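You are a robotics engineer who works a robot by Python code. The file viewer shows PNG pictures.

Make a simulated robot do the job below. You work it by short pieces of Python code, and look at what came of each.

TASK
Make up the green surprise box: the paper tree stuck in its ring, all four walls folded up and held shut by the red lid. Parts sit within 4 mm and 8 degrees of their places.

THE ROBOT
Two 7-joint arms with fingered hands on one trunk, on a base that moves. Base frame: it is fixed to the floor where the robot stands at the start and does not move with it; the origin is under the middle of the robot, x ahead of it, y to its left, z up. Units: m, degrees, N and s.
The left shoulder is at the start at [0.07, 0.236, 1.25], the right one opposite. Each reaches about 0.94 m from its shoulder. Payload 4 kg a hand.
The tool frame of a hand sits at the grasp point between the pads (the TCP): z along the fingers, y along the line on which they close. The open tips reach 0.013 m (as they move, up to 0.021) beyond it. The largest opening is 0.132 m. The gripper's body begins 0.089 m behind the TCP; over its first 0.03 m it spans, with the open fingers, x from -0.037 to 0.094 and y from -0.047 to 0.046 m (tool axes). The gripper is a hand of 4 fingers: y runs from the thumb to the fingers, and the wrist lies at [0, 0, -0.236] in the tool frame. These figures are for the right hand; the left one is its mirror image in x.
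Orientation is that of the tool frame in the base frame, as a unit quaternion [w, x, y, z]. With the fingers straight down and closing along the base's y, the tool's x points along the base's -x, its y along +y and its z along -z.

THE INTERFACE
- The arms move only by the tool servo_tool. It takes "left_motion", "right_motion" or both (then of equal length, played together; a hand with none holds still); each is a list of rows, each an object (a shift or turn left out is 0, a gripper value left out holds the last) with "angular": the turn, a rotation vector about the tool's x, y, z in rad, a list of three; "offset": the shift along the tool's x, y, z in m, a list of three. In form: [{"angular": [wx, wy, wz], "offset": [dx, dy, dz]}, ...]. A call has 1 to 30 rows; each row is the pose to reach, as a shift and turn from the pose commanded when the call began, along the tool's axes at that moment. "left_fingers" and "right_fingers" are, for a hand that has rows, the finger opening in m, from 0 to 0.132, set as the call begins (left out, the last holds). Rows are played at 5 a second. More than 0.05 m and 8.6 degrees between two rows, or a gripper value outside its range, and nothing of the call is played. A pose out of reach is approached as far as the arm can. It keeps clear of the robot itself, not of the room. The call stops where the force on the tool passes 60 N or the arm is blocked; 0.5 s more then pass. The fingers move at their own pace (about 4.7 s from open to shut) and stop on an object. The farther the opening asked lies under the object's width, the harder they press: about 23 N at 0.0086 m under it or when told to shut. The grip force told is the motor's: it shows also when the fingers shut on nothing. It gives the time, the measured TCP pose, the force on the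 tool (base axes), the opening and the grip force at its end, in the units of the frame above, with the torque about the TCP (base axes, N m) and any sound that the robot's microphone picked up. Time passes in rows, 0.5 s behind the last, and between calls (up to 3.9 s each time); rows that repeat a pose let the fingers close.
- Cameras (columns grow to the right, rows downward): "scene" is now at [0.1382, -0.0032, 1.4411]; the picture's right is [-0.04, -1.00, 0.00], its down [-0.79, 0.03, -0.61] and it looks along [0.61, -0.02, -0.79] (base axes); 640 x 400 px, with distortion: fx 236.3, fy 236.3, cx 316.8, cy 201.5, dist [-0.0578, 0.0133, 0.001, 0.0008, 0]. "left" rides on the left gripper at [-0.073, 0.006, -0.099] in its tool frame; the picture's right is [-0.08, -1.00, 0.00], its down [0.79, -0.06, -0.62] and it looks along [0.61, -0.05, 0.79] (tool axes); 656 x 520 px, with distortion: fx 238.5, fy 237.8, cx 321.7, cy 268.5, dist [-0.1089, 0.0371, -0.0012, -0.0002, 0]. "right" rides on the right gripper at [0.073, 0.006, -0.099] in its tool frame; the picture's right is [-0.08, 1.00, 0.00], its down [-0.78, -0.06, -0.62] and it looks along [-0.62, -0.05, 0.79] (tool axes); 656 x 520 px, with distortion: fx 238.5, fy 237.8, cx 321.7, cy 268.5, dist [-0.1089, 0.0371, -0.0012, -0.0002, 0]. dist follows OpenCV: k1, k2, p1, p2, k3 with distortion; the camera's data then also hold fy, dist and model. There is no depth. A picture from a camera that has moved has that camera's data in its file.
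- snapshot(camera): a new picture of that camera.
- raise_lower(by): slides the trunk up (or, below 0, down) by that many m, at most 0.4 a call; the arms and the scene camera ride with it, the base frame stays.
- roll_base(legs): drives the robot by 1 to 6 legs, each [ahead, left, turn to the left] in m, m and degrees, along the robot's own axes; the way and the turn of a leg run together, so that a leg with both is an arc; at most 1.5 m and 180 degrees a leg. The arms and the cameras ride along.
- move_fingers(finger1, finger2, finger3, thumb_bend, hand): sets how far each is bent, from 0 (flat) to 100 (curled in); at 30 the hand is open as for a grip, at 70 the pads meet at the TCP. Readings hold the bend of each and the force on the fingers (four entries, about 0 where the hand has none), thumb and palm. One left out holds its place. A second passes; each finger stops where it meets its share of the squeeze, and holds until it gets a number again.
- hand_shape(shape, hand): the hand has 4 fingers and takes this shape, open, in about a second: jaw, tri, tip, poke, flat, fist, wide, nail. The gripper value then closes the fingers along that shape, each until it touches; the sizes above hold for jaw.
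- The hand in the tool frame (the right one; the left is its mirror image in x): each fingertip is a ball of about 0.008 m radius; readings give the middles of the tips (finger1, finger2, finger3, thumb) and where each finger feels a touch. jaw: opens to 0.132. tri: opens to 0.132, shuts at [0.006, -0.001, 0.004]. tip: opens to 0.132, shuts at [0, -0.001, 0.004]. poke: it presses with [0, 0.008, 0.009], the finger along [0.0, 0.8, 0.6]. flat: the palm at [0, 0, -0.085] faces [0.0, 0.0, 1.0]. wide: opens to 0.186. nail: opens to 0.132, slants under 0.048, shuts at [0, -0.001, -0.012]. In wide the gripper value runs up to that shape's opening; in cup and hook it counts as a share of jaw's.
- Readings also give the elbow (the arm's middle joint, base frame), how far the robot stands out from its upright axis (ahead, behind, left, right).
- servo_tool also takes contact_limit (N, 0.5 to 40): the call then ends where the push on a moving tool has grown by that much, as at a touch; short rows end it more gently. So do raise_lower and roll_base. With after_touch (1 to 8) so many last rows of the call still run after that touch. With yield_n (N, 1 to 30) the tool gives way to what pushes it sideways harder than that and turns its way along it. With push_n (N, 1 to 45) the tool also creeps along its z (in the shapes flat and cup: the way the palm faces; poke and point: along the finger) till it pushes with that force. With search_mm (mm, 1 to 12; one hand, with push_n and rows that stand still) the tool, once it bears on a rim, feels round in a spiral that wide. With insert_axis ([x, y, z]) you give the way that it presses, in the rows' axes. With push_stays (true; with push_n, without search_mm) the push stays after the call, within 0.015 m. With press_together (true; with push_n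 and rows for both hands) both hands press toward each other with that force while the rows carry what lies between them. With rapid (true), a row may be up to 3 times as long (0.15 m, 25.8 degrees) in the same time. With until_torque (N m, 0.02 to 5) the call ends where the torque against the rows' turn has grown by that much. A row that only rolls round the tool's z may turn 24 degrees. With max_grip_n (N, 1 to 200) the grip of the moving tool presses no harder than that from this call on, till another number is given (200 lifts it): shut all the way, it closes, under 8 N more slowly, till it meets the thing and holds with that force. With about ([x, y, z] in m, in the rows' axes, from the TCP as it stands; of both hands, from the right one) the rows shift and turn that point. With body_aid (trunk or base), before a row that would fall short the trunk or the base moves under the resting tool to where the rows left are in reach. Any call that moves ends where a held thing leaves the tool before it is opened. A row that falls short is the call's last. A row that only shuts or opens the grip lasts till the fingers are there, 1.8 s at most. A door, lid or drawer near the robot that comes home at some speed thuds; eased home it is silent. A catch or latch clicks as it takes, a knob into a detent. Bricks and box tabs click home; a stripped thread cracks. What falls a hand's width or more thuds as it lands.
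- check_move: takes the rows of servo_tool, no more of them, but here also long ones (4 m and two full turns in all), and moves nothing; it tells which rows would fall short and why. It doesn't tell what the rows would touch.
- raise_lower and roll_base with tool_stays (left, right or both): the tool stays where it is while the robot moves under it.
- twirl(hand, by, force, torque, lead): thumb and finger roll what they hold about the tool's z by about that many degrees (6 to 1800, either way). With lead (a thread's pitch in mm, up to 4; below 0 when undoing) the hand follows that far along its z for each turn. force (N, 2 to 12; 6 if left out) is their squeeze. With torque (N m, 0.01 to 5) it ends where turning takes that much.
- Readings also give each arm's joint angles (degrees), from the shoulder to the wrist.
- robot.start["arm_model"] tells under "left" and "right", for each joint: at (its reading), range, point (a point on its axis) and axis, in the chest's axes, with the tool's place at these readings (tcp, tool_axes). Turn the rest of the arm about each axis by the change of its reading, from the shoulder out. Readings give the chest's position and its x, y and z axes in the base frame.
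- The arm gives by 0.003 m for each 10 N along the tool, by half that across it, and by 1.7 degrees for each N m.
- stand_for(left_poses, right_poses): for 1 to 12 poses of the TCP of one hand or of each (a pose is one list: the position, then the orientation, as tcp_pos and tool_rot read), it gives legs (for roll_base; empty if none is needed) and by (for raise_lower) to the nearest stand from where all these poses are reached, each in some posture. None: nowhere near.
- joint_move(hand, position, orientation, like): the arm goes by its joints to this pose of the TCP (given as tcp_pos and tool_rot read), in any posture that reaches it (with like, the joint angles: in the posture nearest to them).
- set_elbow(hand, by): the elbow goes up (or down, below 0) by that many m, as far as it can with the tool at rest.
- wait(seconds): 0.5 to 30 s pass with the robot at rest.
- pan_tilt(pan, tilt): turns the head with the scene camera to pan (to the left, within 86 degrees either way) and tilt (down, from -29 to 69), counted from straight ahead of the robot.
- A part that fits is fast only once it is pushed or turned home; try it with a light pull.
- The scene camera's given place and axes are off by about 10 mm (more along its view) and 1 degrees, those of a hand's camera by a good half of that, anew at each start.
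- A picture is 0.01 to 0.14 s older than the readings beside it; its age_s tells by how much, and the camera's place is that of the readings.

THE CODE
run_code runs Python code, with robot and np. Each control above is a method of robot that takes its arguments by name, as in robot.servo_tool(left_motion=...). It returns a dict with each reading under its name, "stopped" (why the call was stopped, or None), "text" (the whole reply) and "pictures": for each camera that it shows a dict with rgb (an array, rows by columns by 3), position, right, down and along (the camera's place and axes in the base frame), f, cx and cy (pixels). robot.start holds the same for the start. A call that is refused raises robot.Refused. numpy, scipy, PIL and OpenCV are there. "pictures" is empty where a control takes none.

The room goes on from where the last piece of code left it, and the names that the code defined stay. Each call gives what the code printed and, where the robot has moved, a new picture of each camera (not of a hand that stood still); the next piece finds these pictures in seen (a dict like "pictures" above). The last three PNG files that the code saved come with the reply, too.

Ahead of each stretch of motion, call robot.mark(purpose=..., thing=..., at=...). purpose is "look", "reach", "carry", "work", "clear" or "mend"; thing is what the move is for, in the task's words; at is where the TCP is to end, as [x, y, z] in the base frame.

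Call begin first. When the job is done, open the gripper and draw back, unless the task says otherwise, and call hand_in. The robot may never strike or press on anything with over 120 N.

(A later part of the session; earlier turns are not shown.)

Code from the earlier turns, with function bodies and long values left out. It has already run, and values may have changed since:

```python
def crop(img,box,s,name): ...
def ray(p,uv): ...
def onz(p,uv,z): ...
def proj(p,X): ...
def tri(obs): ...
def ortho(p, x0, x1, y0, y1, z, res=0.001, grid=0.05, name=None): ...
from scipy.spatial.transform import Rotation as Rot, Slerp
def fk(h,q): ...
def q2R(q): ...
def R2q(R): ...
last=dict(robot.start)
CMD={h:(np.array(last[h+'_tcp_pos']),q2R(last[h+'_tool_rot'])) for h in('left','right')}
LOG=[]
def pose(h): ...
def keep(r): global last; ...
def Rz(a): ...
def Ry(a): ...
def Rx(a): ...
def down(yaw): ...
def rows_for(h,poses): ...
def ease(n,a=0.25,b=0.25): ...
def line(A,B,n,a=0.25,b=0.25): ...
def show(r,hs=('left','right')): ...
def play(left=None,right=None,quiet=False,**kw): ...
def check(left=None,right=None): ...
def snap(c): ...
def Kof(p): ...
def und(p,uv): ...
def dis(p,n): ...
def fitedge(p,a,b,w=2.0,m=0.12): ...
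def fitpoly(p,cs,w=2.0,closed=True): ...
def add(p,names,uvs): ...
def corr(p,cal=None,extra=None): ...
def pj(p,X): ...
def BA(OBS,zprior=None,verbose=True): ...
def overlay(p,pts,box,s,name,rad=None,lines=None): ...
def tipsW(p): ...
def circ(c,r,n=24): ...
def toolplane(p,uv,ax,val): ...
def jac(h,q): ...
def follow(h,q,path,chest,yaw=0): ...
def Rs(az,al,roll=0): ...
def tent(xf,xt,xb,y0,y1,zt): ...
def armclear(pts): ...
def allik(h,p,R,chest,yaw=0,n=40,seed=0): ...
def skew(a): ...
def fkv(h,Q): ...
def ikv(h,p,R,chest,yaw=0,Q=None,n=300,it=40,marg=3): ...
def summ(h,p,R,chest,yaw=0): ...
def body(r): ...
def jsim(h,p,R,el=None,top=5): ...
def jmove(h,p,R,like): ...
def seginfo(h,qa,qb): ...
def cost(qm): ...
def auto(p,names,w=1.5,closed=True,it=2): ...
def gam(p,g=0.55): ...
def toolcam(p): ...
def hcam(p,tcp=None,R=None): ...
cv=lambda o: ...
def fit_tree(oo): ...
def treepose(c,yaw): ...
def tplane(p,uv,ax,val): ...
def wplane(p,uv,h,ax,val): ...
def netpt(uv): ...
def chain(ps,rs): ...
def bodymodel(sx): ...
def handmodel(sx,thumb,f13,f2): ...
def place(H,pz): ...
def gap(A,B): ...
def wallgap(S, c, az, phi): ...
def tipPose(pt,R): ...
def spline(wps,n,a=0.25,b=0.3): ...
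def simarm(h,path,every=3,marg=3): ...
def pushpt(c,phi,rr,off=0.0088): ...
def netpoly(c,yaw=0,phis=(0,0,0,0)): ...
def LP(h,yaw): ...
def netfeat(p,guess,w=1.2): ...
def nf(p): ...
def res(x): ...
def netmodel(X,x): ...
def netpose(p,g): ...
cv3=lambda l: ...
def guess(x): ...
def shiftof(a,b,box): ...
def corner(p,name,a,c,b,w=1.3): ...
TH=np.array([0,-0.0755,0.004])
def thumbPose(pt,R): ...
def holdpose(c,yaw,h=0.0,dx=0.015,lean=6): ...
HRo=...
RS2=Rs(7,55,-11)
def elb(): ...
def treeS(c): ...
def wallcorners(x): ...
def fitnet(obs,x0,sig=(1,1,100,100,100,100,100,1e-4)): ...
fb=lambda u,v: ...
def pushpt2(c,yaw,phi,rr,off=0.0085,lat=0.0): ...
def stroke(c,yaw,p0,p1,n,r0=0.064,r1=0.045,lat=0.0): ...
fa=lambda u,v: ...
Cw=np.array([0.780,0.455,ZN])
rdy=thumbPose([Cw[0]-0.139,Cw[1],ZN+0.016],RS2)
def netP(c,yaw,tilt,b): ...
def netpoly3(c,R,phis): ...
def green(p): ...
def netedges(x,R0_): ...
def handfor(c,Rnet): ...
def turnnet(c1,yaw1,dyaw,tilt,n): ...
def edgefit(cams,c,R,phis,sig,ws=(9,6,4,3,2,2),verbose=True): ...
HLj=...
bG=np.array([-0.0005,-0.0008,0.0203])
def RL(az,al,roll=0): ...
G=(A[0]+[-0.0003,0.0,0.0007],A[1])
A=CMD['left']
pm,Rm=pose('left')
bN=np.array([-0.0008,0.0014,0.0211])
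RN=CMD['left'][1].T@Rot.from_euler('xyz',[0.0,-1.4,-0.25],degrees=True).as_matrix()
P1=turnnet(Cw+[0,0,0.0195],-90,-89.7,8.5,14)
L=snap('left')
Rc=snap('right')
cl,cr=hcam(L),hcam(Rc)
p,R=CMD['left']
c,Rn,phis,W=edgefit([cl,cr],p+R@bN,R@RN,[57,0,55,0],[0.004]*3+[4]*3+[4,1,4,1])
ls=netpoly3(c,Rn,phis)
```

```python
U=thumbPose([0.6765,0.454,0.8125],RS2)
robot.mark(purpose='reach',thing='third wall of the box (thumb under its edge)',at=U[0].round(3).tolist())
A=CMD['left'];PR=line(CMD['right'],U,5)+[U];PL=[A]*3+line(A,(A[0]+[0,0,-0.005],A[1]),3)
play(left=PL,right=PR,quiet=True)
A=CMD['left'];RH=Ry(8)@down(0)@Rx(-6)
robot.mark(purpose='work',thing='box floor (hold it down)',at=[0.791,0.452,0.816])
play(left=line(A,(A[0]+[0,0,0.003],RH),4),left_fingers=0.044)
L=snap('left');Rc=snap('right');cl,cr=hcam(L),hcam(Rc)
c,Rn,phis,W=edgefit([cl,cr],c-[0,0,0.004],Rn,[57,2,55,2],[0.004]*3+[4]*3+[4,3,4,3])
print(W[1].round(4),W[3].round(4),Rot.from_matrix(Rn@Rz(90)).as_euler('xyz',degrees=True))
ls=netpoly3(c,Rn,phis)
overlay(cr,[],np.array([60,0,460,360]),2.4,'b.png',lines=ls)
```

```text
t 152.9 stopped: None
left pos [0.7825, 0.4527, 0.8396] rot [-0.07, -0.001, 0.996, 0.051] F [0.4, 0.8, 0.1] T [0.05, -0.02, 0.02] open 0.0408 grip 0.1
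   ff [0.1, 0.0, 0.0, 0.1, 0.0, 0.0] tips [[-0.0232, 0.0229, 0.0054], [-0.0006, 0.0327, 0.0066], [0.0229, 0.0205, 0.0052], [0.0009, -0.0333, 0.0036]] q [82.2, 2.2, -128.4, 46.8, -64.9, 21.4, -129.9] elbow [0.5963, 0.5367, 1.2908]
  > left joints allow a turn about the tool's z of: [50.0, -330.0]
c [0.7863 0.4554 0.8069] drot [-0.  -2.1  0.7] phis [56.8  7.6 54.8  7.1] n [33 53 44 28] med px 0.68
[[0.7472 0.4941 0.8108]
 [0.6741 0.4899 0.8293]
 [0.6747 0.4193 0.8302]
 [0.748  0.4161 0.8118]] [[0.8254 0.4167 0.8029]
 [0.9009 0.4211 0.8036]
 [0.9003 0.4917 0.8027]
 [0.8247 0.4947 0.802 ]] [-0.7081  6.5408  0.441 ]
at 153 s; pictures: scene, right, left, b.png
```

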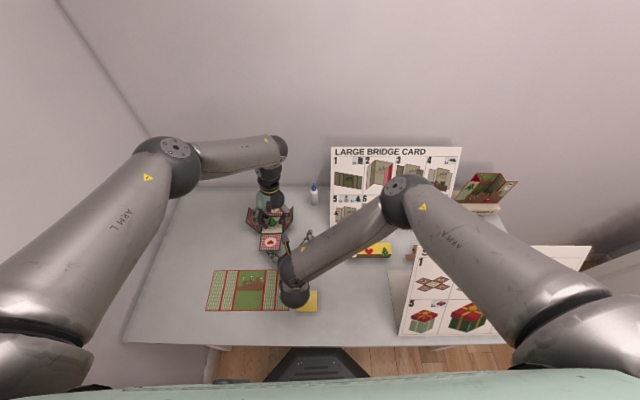

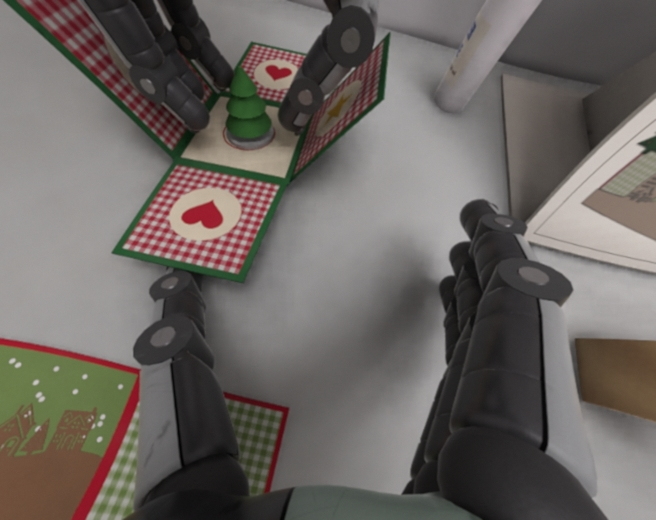

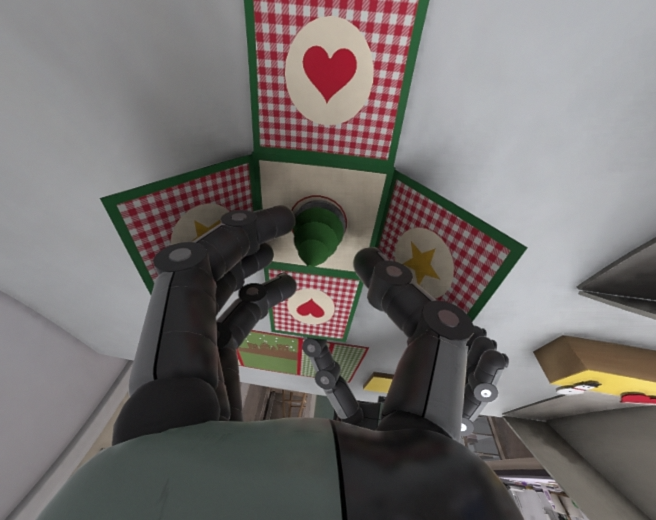

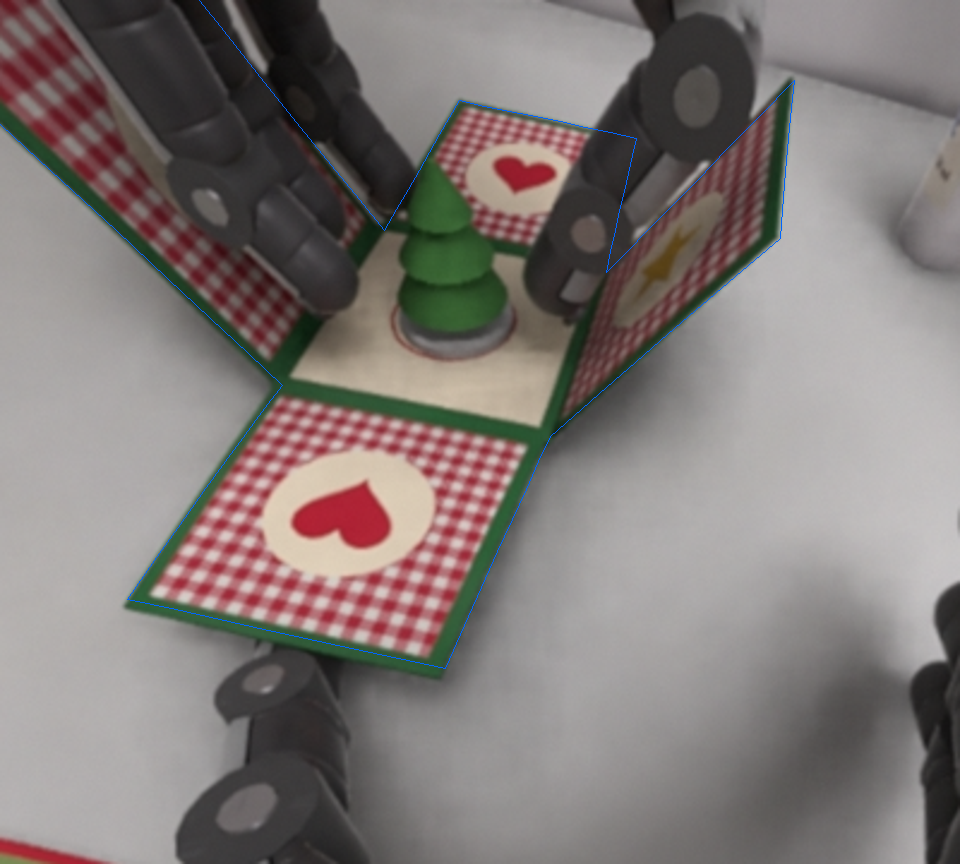

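```python
print(L['tips'],tipsW(L),tipsW(Rc),last['left_opening'],last['time'])
print(CMD['left'][0],CMD['right'][0])
c2,Rn2,phis2,W2=edgefit([cl,cr],c,Rn,[57,4,55,7],[0.004]*3+[4]*3+[4,8,4,8]);print(W2[1])
c2,Rn2,phis2,W2=edgefit([cr],c,Rn,[57,4,55,7],[0.004]*3+[4]*3+[4,8,4,8]);print(W2[1])
c2,Rn2,phis2,W2=edgefit([cl],c,Rn,[57,4,55,7],[0.004]*3+[4]*3+[4,8,4,8]);print(W2[1])
for e in LOG[-24:]:
    if e['cam']=='left': print(e['t'],e['tcp'],e['state']['left_opening'],e['tips'][:,1],e['state']['left_wrist_force'],e['state'].get('left_touch'))
```

```text
[[-0.0232  0.0229  0.0054]
 [-0.0006  0.0327  0.0066]
 [ 0.0229  0.0205  0.0052]
 [ 0.0009 -0.0333  0.0036]] [[0.8048 0.4762 0.8334]
 [0.7823 0.4859 0.8363]
 [0.7592 0.4734 0.8398]
 [0.7809 0.4199 0.8328]] [[0.7229 0.3169 0.8556]
 [0.7107 0.3102 0.8371]
 [0.6989 0.3049 0.8185]
 [0.6754 0.4548 0.814 ]] 0.0408 152.9
[0.7823 0.4524 0.8394] [0.6905 0.381  0.8266]
c [0.7857 0.4554 0.807 ] drot [ 0.1  0.7 -0.1] phis [56.6  6.2 54.7  8.3] n [32 55 43 30] med px 0.77
[[0.7467 0.4942 0.8115]
 [0.6733 0.4901 0.829 ]
 [0.6738 0.4195 0.8298]
 [0.7473 0.4162 0.8123]]
c [0.7848 0.4559 0.8072] drot [ 0.9  0.5 -0.5] phis [56.8  5.2 55.4  8.8] n [12 34 25  9] med px 0.18
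[[0.7461 0.4949 0.8121]
 [0.6724 0.4911 0.8281]
 [0.6723 0.4205 0.8279]
 [0.7461 0.4169 0.8119]]
c [0.7872 0.4551 0.8071] drot [ 0.4 -0.3  0. ] phis [58.5  7.5 55.5  4.3] n [21 25 19 20] med px 0.12
[[0.748  0.4937 0.8111]
 [0.6747 0.4894 0.829 ]
 [0.6754 0.4188 0.8294]
 [0.7488 0.4157 0.8115]]
112.9 [0.795  0.4559 0.8293] 0.0219 [ 0.0835  0.0187  0.0824 -0.0193] [0.6, -0.8, -0.4] [None, [-0.0005, 0.0141, 0.0063], None, [-0.0014, -0.0131, 0.0061]]
112.9 [0.795  0.4559 0.8293] 0.0219 [ 0.0835  0.0187  0.0824 -0.0193] [0.6, -0.8, -0.4] [None, [-0.0005, 0.0141, 0.0063], None, [-0.0014, -0.0131, 0.0061]]
118.6 [0.7824 0.4522 0.8391] 0.022 [ 0.0835  0.0187  0.0824 -0.0192] [-0.3, 0.0, 0.6] [None, [-0.0014, 0.0134, 0.0063], None, [-0.0005, -0.0132, 0.0063]]
123.4 [0.782  0.4535 0.8314] 0.043 [ 0.1036  0.0304  0.1021 -0.0312] [0.0, -0.2, -0.6] [None, [-0.0013, 0.0141, 0.0062], None, [-0.0014, -0.0128, 0.0062]]
126.4 [0.7937 0.4557 0.8142] 0.0438 [ 0.1036  0.0304  0.1021 -0.0314] [0.4, 0.5, 4.3] [None, None, None, [-0.0061, -0.0343, 0.0132]]
133.5 [0.7931 0.4566 0.817 ] 0.0443 [ 0.1036  0.0304  0.1021 -0.0313] [0.9, -0.1, 5.2] [None, None, None, [-0.0056, -0.0353, 0.014]]
136.6 [0.7821 0.458  0.888 ] 0.1251 [ 0.0778  0.0722  0.0751 -0.0709] [-0.8, 0.3, -0.1] [None, None, None, [-0.0056, -0.0353, 0.014]]
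142.2 [0.7783 0.4534 0.8204] 0.0434 [ 0.0284  0.0283  0.0291 -0.0311] [0.3, 0.2, -0.5] [None, None, None, [-0.0056, -0.0353, 0.014]]
142.2 [0.7783 0.4534 0.8204] 0.0434 [ 0.0284  0.0283  0.0291 -0.0311] [0.3, 0.2, -0.5] [None, None, None, [-0.0056, -0.0353, 0.014]]
146.9 [0.7785 0.4545 0.8299] 0.0118 [ 0.002   0.0202 -0.0017 -0.0199] [0.4, -0.2, -0.2] [None, [0.001, 0.0136, 0.0068], None, [0.0012, -0.0128, 0.0064]]
150.1 [0.7806 0.4508 0.8418] 0.0118 [ 0.002   0.0202 -0.0017 -0.0199] [-0.8, -0.6, -0.9] [None, [0.0014, 0.0134, 0.0076], None, [0.0009, -0.0129, 0.0063]]
152.9 [0.7825 0.4527 0.8396] 0.0408 [ 0.0229  0.0327  0.0205 -0.0333] [0.4, 0.8, 0.1] [None, [0.0016, 0.0139, 0.0069], None, [0.0012, -0.0123, 0.0057]]
at 153 s; pictures: none, as the robot has not moved
```

```python
robot.mark(purpose='work',thing='box floor (hold it down)',at=[0.799,0.456,0.816])
A=CMD['left'];H1=(np.array([0.7995,0.4560,0.8245]),RH)
play(left=spline([A,(np.array([0.794,0.4553,0.835]),RH),H1],5))
```

```text
t 154.5 stopped: None
left pos [0.8006, 0.455, 0.8257] rot [-0.07, 0.0, 0.996, 0.051] F [0.2, 0.2, -0.4] T [0.0, 0.06, 0.0] open 0.0455 grip 0.0
   ff [0.0, 0.0, 0.0, 0.0, 0.1, 0.1] tips [[-0.0232, 0.0306, 0.0046], [0.0003, 0.0301, 0.0037], [0.0231, 0.0281, 0.0057], [-0.0004, -0.0321, 0.0036]] q [76.8, -4.3, -132.0, 29.7, -65.9, 27.6, -137.4] elbow [0.5879, 0.5005, 1.2581]
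  > left joints allow a turn about the tool's z of: [50.0, -320.0]
at 154 s; pictures: scene, left
```

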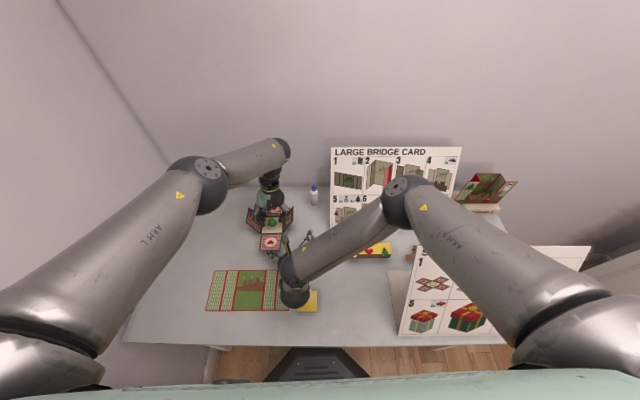

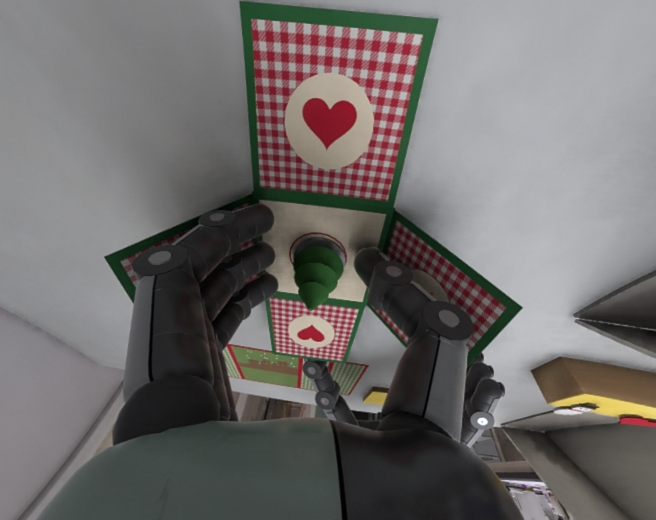

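```python
A=CMD['left'];check(left=[(A[0]+[-0.002,0.001,-0.012],A[1])])
play(left=[A]*5,push_n=5,push_stays=True)
L=snap('left');Rc=snap('right');cl,cr=hcam(L),hcam(Rc)
cL,RnL,phL,WL=edgefit([cl],np.array([0.786,0.4555,0.801]),Rz(-90),[57,18,55,1],[0.004,0.004,0.001]+[1,1,4]+[4,8,4,8])
c,Rn,phis,W=edgefit([cr],np.array([0.785,0.4555,0.801]),Rz(-90),[57,18,55,1],[0.004,0.004,0.001]+[1,1,4]+[4,8,4,8]);print(W[1],tipsW(Rc)[3])
overlay(cr,[],np.array([60,0,460,360]),2.4,'b.png',lines=netpoly3(c,Rn,phis));
```

```text
every row is in reach
left fingertips at the last pose, as now bent (base frame): [[0.82, 0.487, 0.807], [0.797, 0.486, 0.81], [0.774, 0.485, 0.814], [0.797, 0.425, 0.805]]
t 155.6 stopped: None
left pos [0.8005, 0.4554, 0.8197] rot [-0.069, 0.0, 0.996, 0.049] F [0.0, 0.0, 4.6] T [-0.17, -0.03, 0.02] open 0.0449 grip 0.0
   ff [0.1, 0.1, 0.0, 0.1, 4.2, 0.0] tips [[-0.0232, 0.0306, 0.0046], [0.0003, 0.0301, 0.0037], [0.0231, 0.0281, 0.0057], [0.0003, -0.0319, 0.0028]] q [76.0, -4.8, -133.0, 28.3, -65.1, 28.5, -137.4] elbow [0.583, 0.4932, 1.2526]
  > left_mean force: [0.08, -0.28, 1.49]
  > left_still pressing with: 5
  > left_touch: [-, -, -, [-0.0058, -0.0353, 0.0145]]
  > right_mean force: [0.06, -0.18, -0.11]
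  > left joints allow a turn about the tool's z of: [50.0, -310.0]
c [0.7882 0.4549 0.8021] drot [-0.1  0.2  0.6] phis [58.4 19.1 56.2  0.4] n [ 7 28 22 30] med px 0.15
c [0.7851 0.4561 0.8015] drot [0.1 1.  0.3] phis [56.4 17.5 55.   4. ] n [11 33 25  8] med px 0.12
[[0.7458 0.4949 0.8022]
 [0.6742 0.4908 0.8261]
 [0.6746 0.4202 0.8259]
 [0.7463 0.4169 0.802 ]] [0.6752 0.4545 0.8139]
at 156 s; pictures: scene, left, b.png
```

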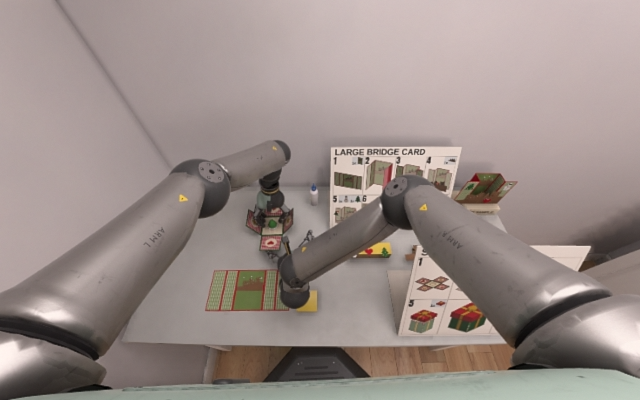

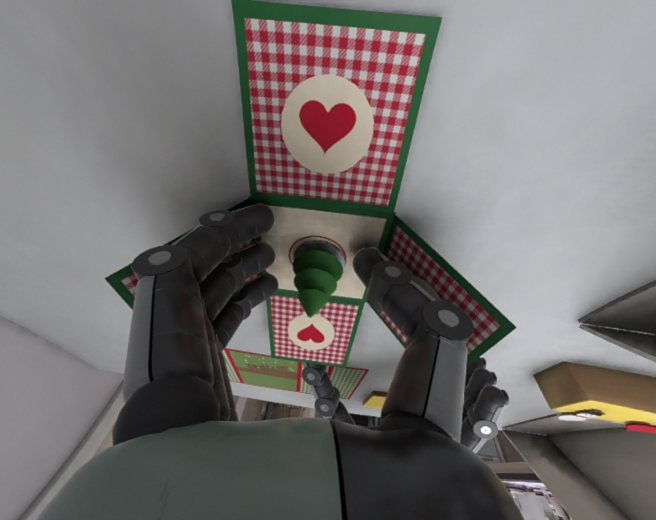

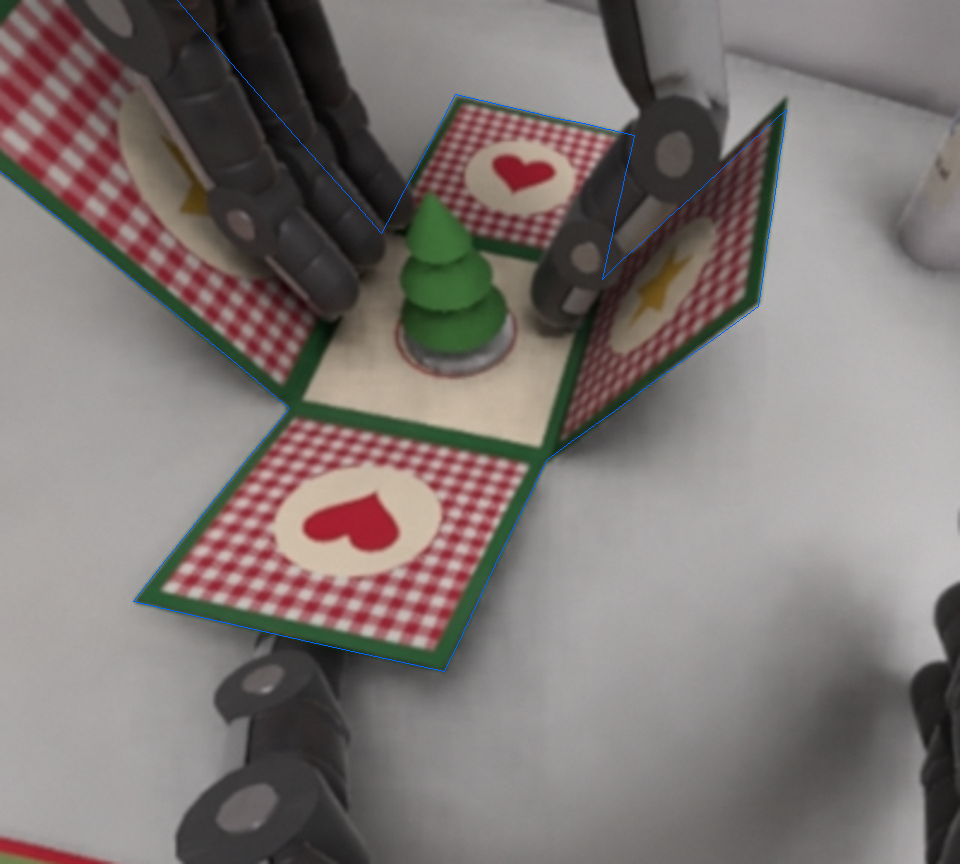

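```python
SL=place(HLj,pose('left'))
for ph in (100,105,108,110,112,115,118): 
    g=wallgap(SL,np.array([0.7875,0.455,0.801]),180.4,ph);print(ph,g.min().round(4),HLj[g.argmin()].round(3))
Cn=np.array([0.7851,0.4561,0.801])
ST=stroke(Cn,0.4,18.5,109,18,r0=0.064)
for i in (0,1,5,10,14,17):
    SR=place(HRo,ST[i]);print(i,(ST[i][0]+RS2@TH).round(4),'hands',gap(SL,SR).round(3),'right wall',wallgap(SR,Cn,-90,57).min().round(3))
check(right=ST);simarm('right',ST,every=6)
```

```text
100 0.0126 [ 0.023  0.048 -0.051  0.012]
105 0.0067 [ 0.023  0.048 -0.051  0.012]
108 0.0033 [ 0.023  0.049 -0.042  0.012]
110 0.0011 [ 0.023  0.049 -0.042  0.012]
112 -0.0009 [ 0.023  0.049 -0.042  0.012]
115 -0.0031 [ 0.023  0.049 -0.042  0.012]
118 -0.0043 [ 0.023  0.048 -0.038  0.011]
0 [0.6839 0.4554 0.8143] hands 0.082 right wall 0.053
1 [0.6847 0.4554 0.8175] hands 0.081 right wall 0.053
5 [0.6993 0.4555 0.841 ] hands 0.07 right wall 0.053
10 [0.7318 0.4557 0.851 ] hands 0.044 right wall 0.054
14 [0.7499 0.4558 0.847 ] hands 0.03 right wall 0.05
17 [0.7537 0.4559 0.8463] hands 0.028 right wall 0.049
every row is in reach
right fingertips at the last pose, as now bent (base frame): [[0.8, 0.32, 0.889], [0.788, 0.314, 0.87], [0.776, 0.308, 0.852], [0.752, 0.458, 0.847]]
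0 [0.698 0.382 0.828] [  70.   -6. -132.   87.  -42.  -73. -111.] [0.57 0.14 1.22] (0.067, 0.222) arm-arm 0.27
6 [0.72  0.383 0.859] [  73.   -4. -128.   89.  -44.  -71. -112.] [0.58 0.13 1.24] (0.077, 0.217) arm-arm 0.23
12 [0.757 0.383 0.864] [  77.   -5. -131.   85.  -40.  -65. -113.] [0.59 0.13 1.26] (0.094, 0.19) arm-arm 0.21
17 [0.768 0.383 0.86 ] [  77.   -6. -132.   83.  -38.  -63. -114.] [0.59 0.14 1.26] (0.097, 0.18) arm-arm 0.2
at 156 s; pictures: scene
```

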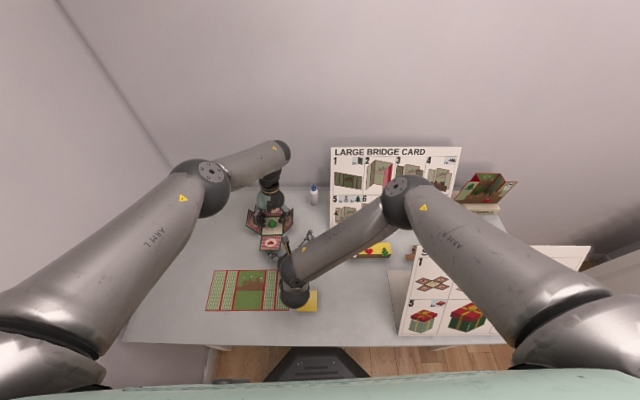

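```python
ST=stroke(Cn,0.4,19.5,108,17,r0=0.065)
robot.mark(purpose='work',thing='third wall of the box (fold up)',at=ST[-1][0].round(3).tolist())
play(right=ST);print(last['left_finger forces'],last['left_wrist_force'])
L=snap('left');Rc=snap('right');cl,cr=hcam(L),hcam(Rc)
c,Rn,phis,W=edgefit([cr],Cn,Rz(-89.6),[57,110,55,1],[0.003,0.003,0.001]+[1,1,3]+[4,8,4,1])
overlay(cr,[],np.array([0,0,460,400]),2,'b.png',lines=netpoly3(c,Rn,phis));
```

```text
t 159.4 stopped: None
right pos [0.7651, 0.3841, 0.8619] rot [0.016, 0.876, 0.141, 0.461] F [0.0, -0.5, 0.4] T [-0.01, 0.03, 0.02] open 0.1322 grip 0.0
   ff [0.1, 0.1, 0.1, 0.0, 0.1, 0.0] tips [[0.023, 0.0741, 0.0051], [-0.0001, 0.0748, 0.0051], [-0.0227, 0.0742, 0.0057], [0.0003, -0.0758, 0.0045]] q [77.6, -5.9, -132.0, 84.3, -38.4, -63.1, -113.4] elbow [0.5846, 0.1344, 1.2656]
  > left_still pressing with: 5
  > left_touch: [-, -, -, [-0.0061, -0.0347, 0.0137]]
  > right joints allow a turn about the tool's z of: [330.0, -80.0]
[0.0, 0.0, 0.1, 0.1, 5.6, 0.1] [0.7, -0.5, 4.4]
c [0.7853 0.4565 0.8016] drot [-0.3  0.1 -0.1] phis [ 58.4 105.6  54.5   1. ] n [19 21 27  8] med px 0.12
at 159 s; pictures: scene, right, b.png
```

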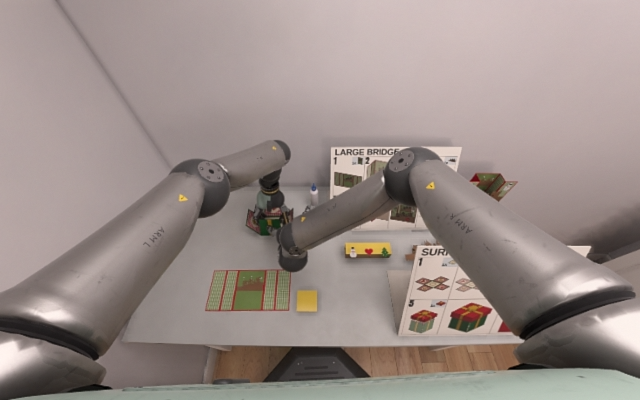

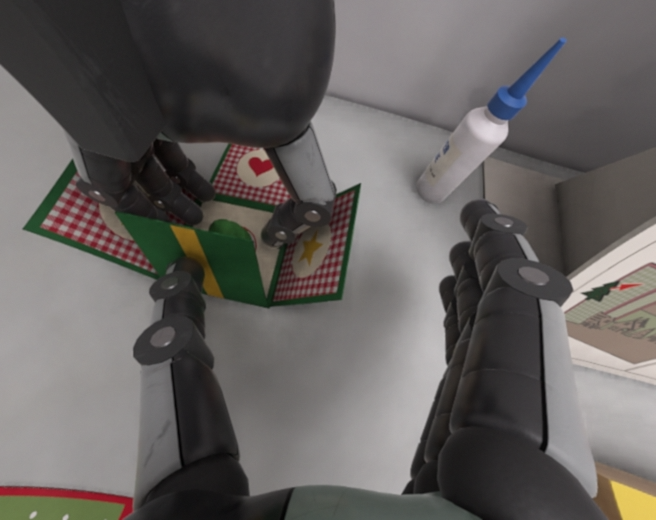

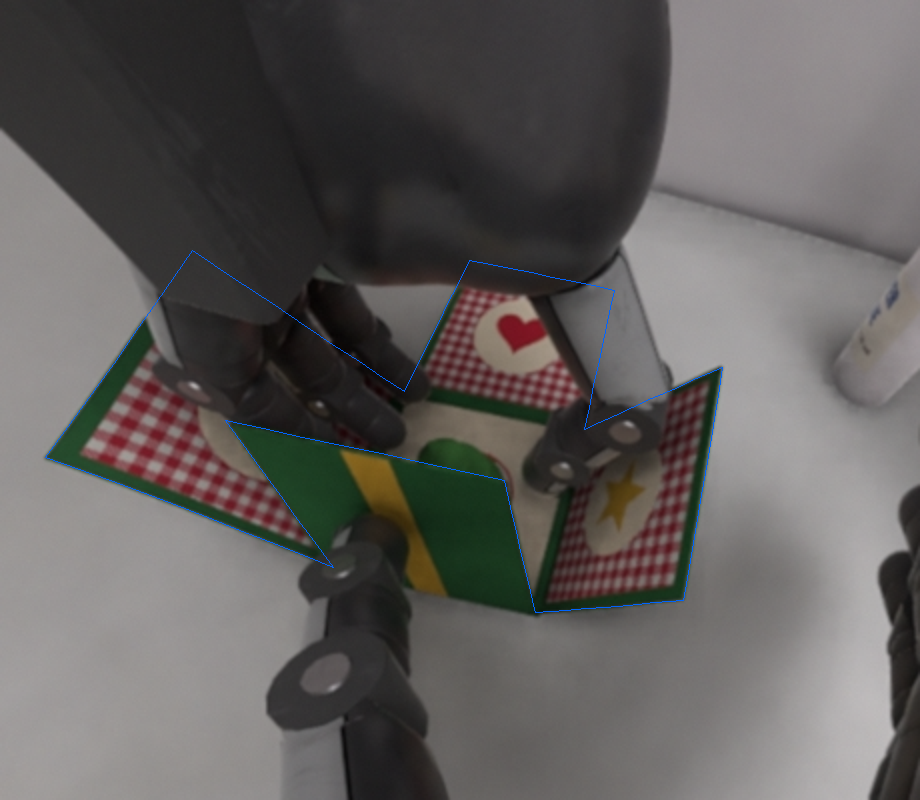

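```python
A=CMD['right'];B=(A[0]+[0.0045,0,-0.001],A[1])
PR=line(A,B,2)+spline([B,thumbPose([0.705,0.455,0.829],RS2),rdy],9)
play(right=PR,quiet=True);print(last['stopped'],last['left_finger forces'],last['left_tcp_pos']);elb()
L=snap('left');Rc=snap('right');cl,cr=hcam(L),hcam(Rc)
cL,RnL,phL,WL=edgefit([cl],np.array([0.787,0.4555,0.801]),Rz(-89.5),[57,53,55,1],[0.004,0.004,0.002]+[1,1,4]+[4,8,4,8])
c,Rn,phis,W=edgefit([cr],Cn,Rz(-89.6),[57,53,55,1],[0.003,0.003,0.001]+[1,1,3]+[4,8,4,1])
pm,Rm=pose('left');print(cL-pm,Rm.T@(cL-pm))
overlay(cr,[],np.array([60,0,460,300]),2,'b.png',lines=netpoly3(c,Rn,phis));
```

```text
None [0.1, 0.0, 0.0, 0.1, 4.8, 0.0] [0.8008, 0.4556, 0.8197]
right arm clear of cards (0.043, 0.259)
c [0.7886 0.4551 0.8021] drot [ 0.1  0.4 -0. ] phis [58.6 49.4 56.4  0.7] n [ 7 29 24 30] med px 0.14
c [0.7848 0.456  0.8025] drot [-0.2 -0.2  0.1] phis [58.8 51.3 55.8  1.3] n [11 30 25  8] med px 0.25
[-0.0122 -0.0005 -0.0176] [ 0.0096 -0.0023  0.019 ]
at 162 s; pictures: scene, right, b.png
```

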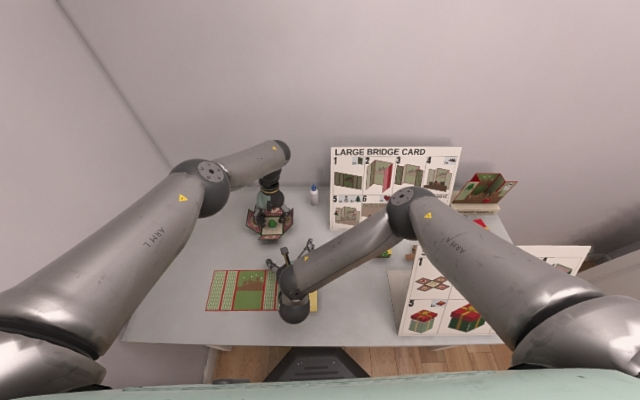

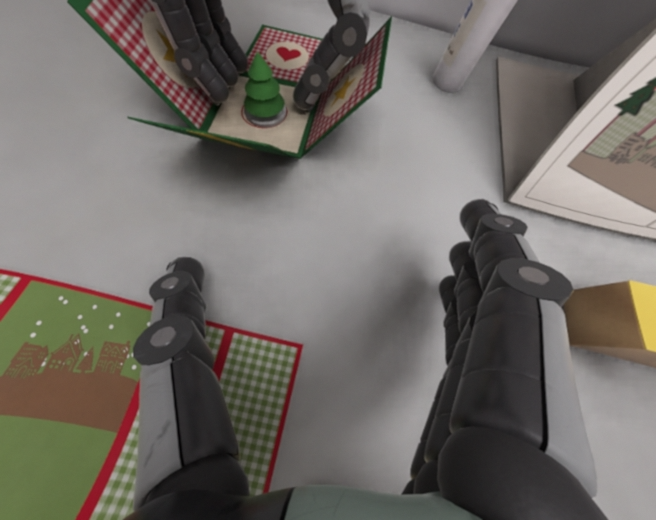

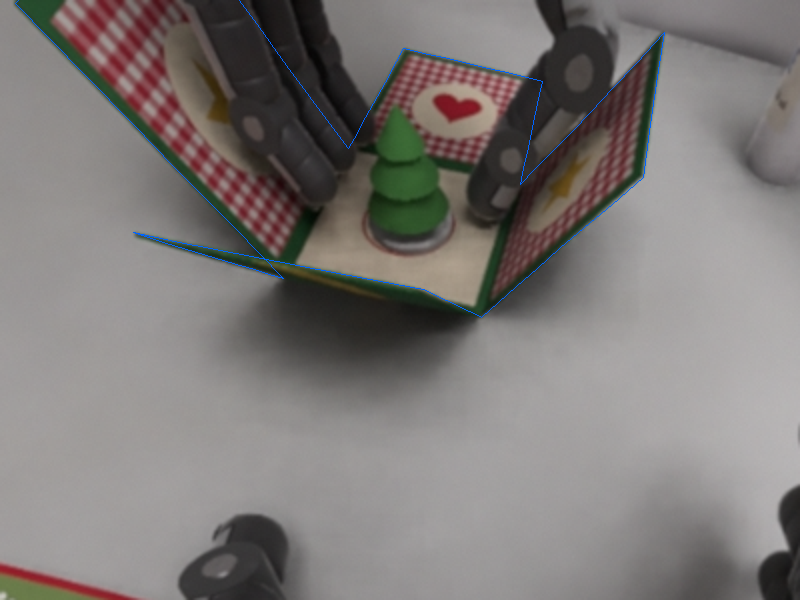

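```python
CMD['left']=(np.array([0.8006,0.4555,0.8180]),RH)
Rg=down(0.5)@Rx(-3);G=(np.array([0.7884,0.4550,0.802])-Rg@np.array([-0.0008,0.0005,0.0205]),Rg)
robot.mark(purpose='reach',thing='paper tree (handle of the box net)',at=G[0].round(3).tolist())
A=CMD['left'];B=(A[0]+[0,0,0.0045],RH)
play(left=[B]+line(B,G,3),quiet=True)
L=snap('left');cl=hcam(L)
cL,RnL,phL,WL=edgefit([cl],cL,RnL,[58,51,56,1],[0.004,0.004,0.002]+[1,1,4]+[4,4,4,2])
pm,Rm=pose('left');print(pm,G[0],Rm.T@(cL-pm),last['left_finger forces'],last['left_fingertips'])
```

```text
c [0.7861 0.4547 0.8033] drot [-0.  -0.2 -0.7] phis [58.7 48.9 56.4 -0.2] n [19 30 20 23] med px 0.15
[0.7864 0.4538 0.8242] [0.7876 0.4534 0.8224] [ 0.0003 -0.0004  0.0209] [0.0, 0.0, 0.0, 0.0, 0.0, 0.1] [[-0.0232, 0.0306, 0.0046], [0.0003, 0.0301, 0.0037], [0.0231, 0.0281, 0.0057], [-0.0002, -0.0325, 0.0042]]
at 163 s; pictures: scene, left
```

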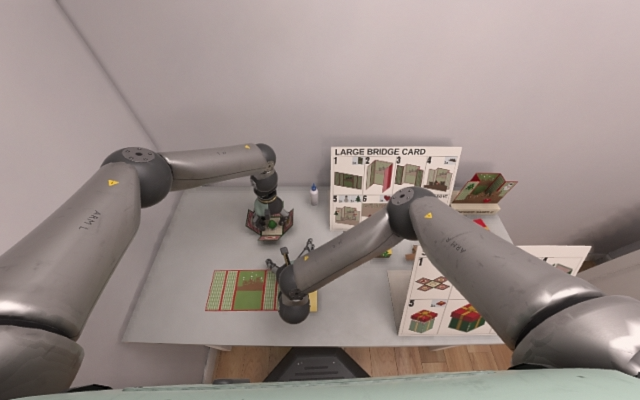

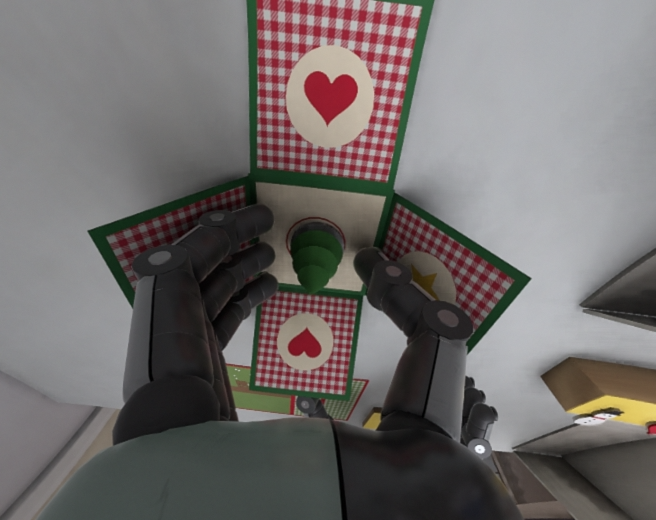

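```python
A=CMD['left'];G=(A[0]+[-0.001,-0.0009,-0.0005],A[1])
play(left=[G,G,G],left_fingers=0.0,max_grip_n=5,quiet=True);print(last['time'],last['left_finger forces'],last['left_fingertips'])
if min(last['left_finger forces'][1],last['left_finger forces'][4])>1.2:
    robot.mark(purpose='carry',thing='green box net (turn the last flat wall toward the right thumb)',at=[0.778,0.456,0.836])
    A=CMD['left'];play(left=line(A,(A[0]+[0,0,0.008],A[1]),2))
    L=snap('left');Rc=snap('right');cl,cr=hcam(L),hcam(Rc)
    c,Rn,phis,W=edgefit([cl],cL+[0,0,0.007],RnL,[58,50,56,0.5],[0.004]*3+[4]*3+[1,1,1,1])
    pm,Rm=pose('left');print(Rm.T@(c-pm),Rot.from_matrix(Rn@Rz(90)).as_euler('xyz',degrees=True),pm-CMD['left'][0])
    c2,Rn2,phis2,W2=edgefit([cr],cL+[0,0,0.007],RnL,[58,50,56,0.5],[0.004]*3+[4]*3+[1,1,1,1]);print(Rot.from_matrix(Rn2@Rz(90)).as_euler('xyz',degrees=True))
```

```text
164.4 [0.0, 0.0, 0.0, 0.0, 0.0, 0.0] [[-0.0228, 0.0209, 0.0056], [0.0005, 0.0229, 0.0048], [0.0223, 0.0206, 0.005], [-0.0001, -0.0211, 0.0038]]
at 164 s; pictures: scene, left
```

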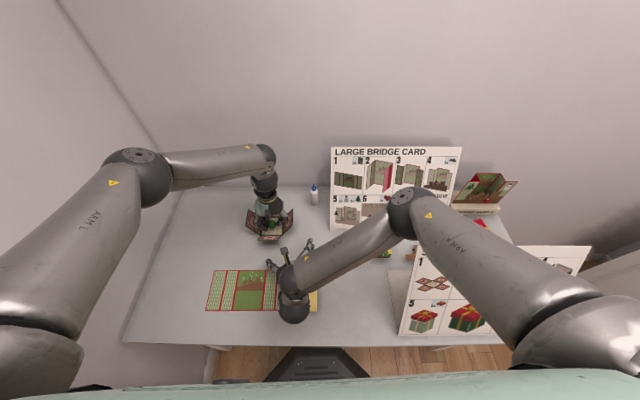

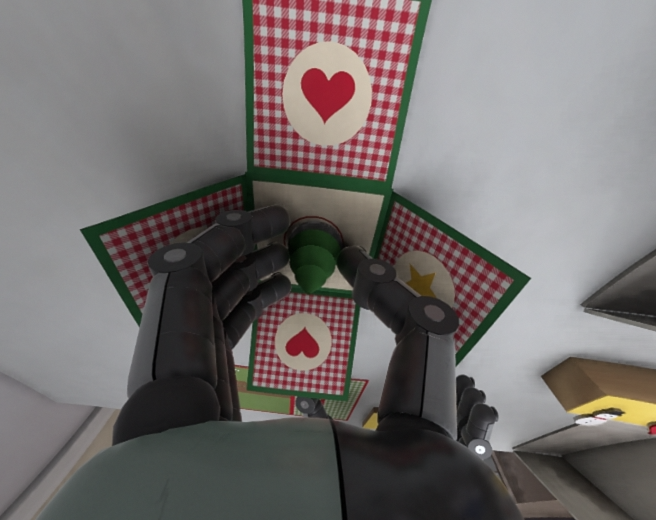

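```python
keep(robot.wait(seconds=0.6));print(last['time'],last['left_finger forces'],last['left_fingertips'])
def liftcheck():
    global c,Rn,phis,W,cl,cr,L,Rc
    A=CMD['left'];play(left=line(A,(A[0]+[0,0,0.008],A[1]),2))
    L=snap('left');Rc=snap('right');cl,cr=hcam(L),hcam(Rc)
    c,Rn,phis,W=edgefit([cl],cL+[0,0,0.007],RnL,phL,[0.004]*3+[4]*3+[1,1,1,1])
    pm,Rm=pose('left');print(Rm.T@(c-pm),Rot.from_matrix(Rn@RnL.T).as_euler('xyz',degrees=True),Rot.from_matrix(Rn).as_euler('ZYX',degrees=True),pm-CMD['left'][0])
    c2,Rn2,phis2,W2=edgefit([cr],cL+[0,0,0.007],RnL,phL,[0.004]*3+[4]*3+[1,1,1,1]);print(Rot.from_matrix(Rn2@RnL.T).as_euler('xyz',degrees=True))
if min(last['left_finger forces'][1],last['left_finger forces'][4])>1.2:
    robot.mark(purpose='carry',thing='green box net (turn the last flat wall toward the right thumb)',at=[0.778,0.456,0.836])
    liftcheck()
```

```text
165.1 [0.0, 0.1, 0.0, 0.0, 0.1, 0.0] [[-0.0222, 0.0136, 0.0052], [0.0005, 0.0229, 0.0048], [0.0231, 0.0128, 0.0053], [-0.0002, -0.0212, 0.0028]]
at 165 s; pictures: scene, left
```

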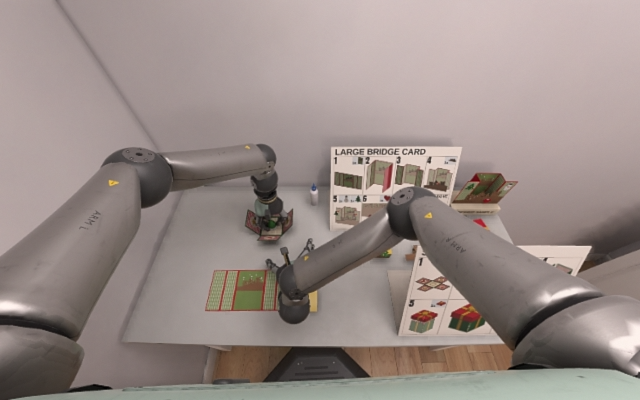

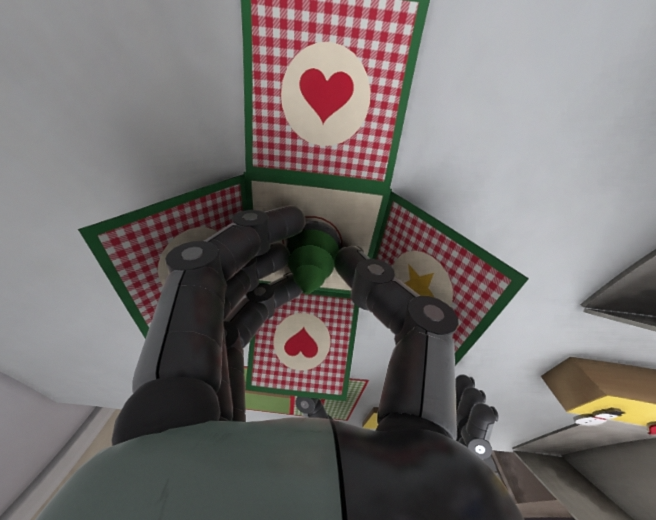

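```python
play(left=[CMD['left']],left_fingers=0.0,max_grip_n=5,quiet=True);print(last['time'],last['left_finger forces'],last['left_fingertips'])
for k in range(2):
    if min(last['left_finger forces'][1],last['left_finger forces'][4])>1.2: break
    keep(robot.wait(seconds=0.7));print(last['time'],last['left_finger forces'],last['left_fingertips'])
if min(last['left_finger forces'][1],last['left_finger forces'][4])>1.2:
    robot.mark(purpose='carry',thing='green box net (turn the last flat wall toward the right thumb)',at=[0.778,0.456,0.836])
    liftcheck()
```

```text
165.8 [0.1, 0.2, 0.0, 0.0, 0.3, 0.0] [[-0.0235, 0.0063, 0.0058], [0.0005, 0.0229, 0.0048], [0.0232, 0.0047, 0.0058], [-0.0002, -0.0212, 0.0028]]
166.5 [0.0, 2.0, 0.0, 0.0, 2.2, 0.0] [[-0.0227, 0.0031, 0.0039], [0.0004, 0.0221, 0.0045], [0.0232, 0.0007, 0.0042], [-0.0003, -0.0182, 0.0029]]
t 167.4 stopped: None
left pos [0.7852, 0.4531, 0.8293] rot [-0.003, -0.006, 1.0, 0.029] F [-0.6, -0.6, -0.4] T [0.01, 0.02, -0.01] open 0.0114 grip 5.0
   ff [0.0, 2.4, 0.0, 0.0, 2.4, 0.0] tips [[-0.0237, 0.002, 0.0046], [0.0004, 0.0221, 0.0045], [0.0233, -0.0006, 0.0046], [-0.0003, -0.0182, 0.0029]] q [79.6, 12.5, -116.0, 60.0, -63.1, 2.5, -128.3] elbow [0.5923, 0.5954, 1.2832]
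  > left_touch: [-, [0.0015, 0.0144, 0.0055], -, [0.0009, -0.0111, 0.0052]]
  > left joints allow a turn about the tool's z of: [60.0, -320.0]
c [0.7853 0.457  0.809 ] drot [-0.3  0.4 -0.5] phis [58.7 49.5 56.1 -0.4] n [25 18 22 23] med px 0.1
[-0.0003  0.0027  0.0205] [-0.3484  0.4014 -0.5377] [-90.7522  -0.2879  -0.5532] [-0.0014  0.0006 -0.0006]
c [0.7802 0.4586 0.8091] drot [-0.4  1.4 -0.5] phis [57.5 49.4 55.5 -0.4] n [ 9 32 25  6] med px 0.37
[-0.3964  1.3726 -0.5167]
at 167 s; pictures: scene, left
```

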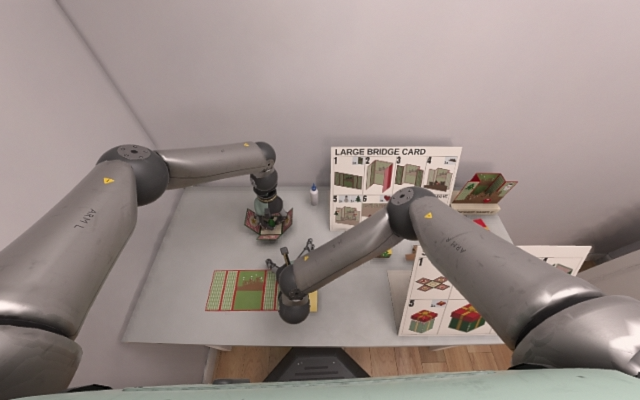

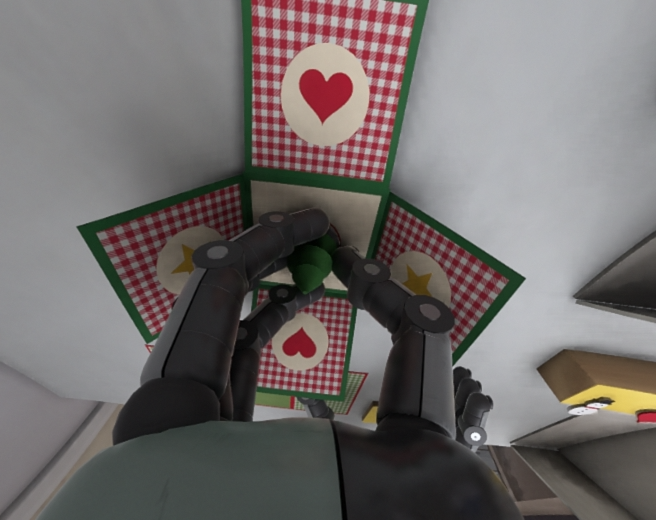

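```python
bN=np.array([0.0005,0.003,0.0207]);RN=CMD['left'][1].T@Ry(0.4)@Rn
P1=turnnet(np.array([0.779,0.455,0.8145]),90,180.7,12.5,28)
check(left=P1)
play(left=P1)
L=snap('left');Rc=snap('right');cl,cr=hcam(L),hcam(Rc)
p,R=CMD['left'];c,Rn,phis,W=edgefit([cr],p+R@bN,R@RN,[58,50,56,0],[0.004]*3+[4]*3+[1,1,1,1])
print(W[3].round(4),W[1].round(4),Rot.from_matrix(Rn@Rz(-90)).as_euler('xyz',degrees=True),tipsW(Rc)[3])
cL,RnL,phL,WL=edgefit([cl],p+R@bN,R@RN,[58,50,56,0],[0.004]*3+[4]*3+[1,1,1,1])
overlay(cr,[],np.array([60,0,460,360]),2.4,'b.png',lines=netpoly3(c,Rn,phis));
```

```text
left hand would fall short: row 27, 28 (row 27: joint 3, 7 at its end (1 is at the shoulder); short by 0.001 m and 116.0 degrees; another posture of the arm reaches the last pose; with body_aid the robot looks for a place from which the rows are in reach)
left fingertips at the last pose, as now bent (base frame): [[0.758, 0.457, 0.835], [0.781, 0.438, 0.83], [0.802, 0.46, 0.825], [0.779, 0.477, 0.83]]
t 173.5 stopped: None
left pos [0.7825, 0.4609, 0.8327] rot [0.028, 0.993, 0.018, -0.118] F [0.6, 0.8, -0.1] T [0.01, 0.03, 0.0] open 0.0114 grip 4.7
   ff [0.0, 2.4, 0.0, 0.0, 2.4, 0.0] tips [[-0.0237, 0.002, 0.0046], [0.0004, 0.0221, 0.0045], [0.0233, -0.0006, 0.0046], [-0.0003, -0.0182, 0.0029]] q [72.8, -2.0, -114.7, 17.7, -76.6, 25.0, 25.3] elbow [0.5842, 0.5043, 1.2419]
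  > left_touch: [-, [0.0016, 0.015, 0.0056], -, [0.0011, -0.011, 0.0045]]
  > left joints allow a turn about the tool's z of: [230.0, -150.0]
c [0.7746 0.4584 0.8136] drot [ 0.1  1.3 -0.1] phis [56.4 50.  55.4 -0.2] n [24 13  9 27] med px 0.26
[[0.7368 0.4975 0.8229]
 [0.6634 0.4939 0.8407]
 [0.6633 0.4233 0.8406]
 [0.7367 0.4195 0.8228]] [[0.8124 0.4194 0.8042]
 [0.8734 0.4229 0.8488]
 [0.8735 0.4935 0.8489]
 [0.8126 0.4974 0.8043]] [ 0.0822 13.7874 -0.0932] [0.6408 0.4564 0.8178]
c [0.7777 0.457  0.8128] drot [0.1 1.  0.1] phis [58.  49.5 55.2 -0.7] n [25 24 22 23] med px 0.11
at 173 s; pictures: scene, left, b.png
```

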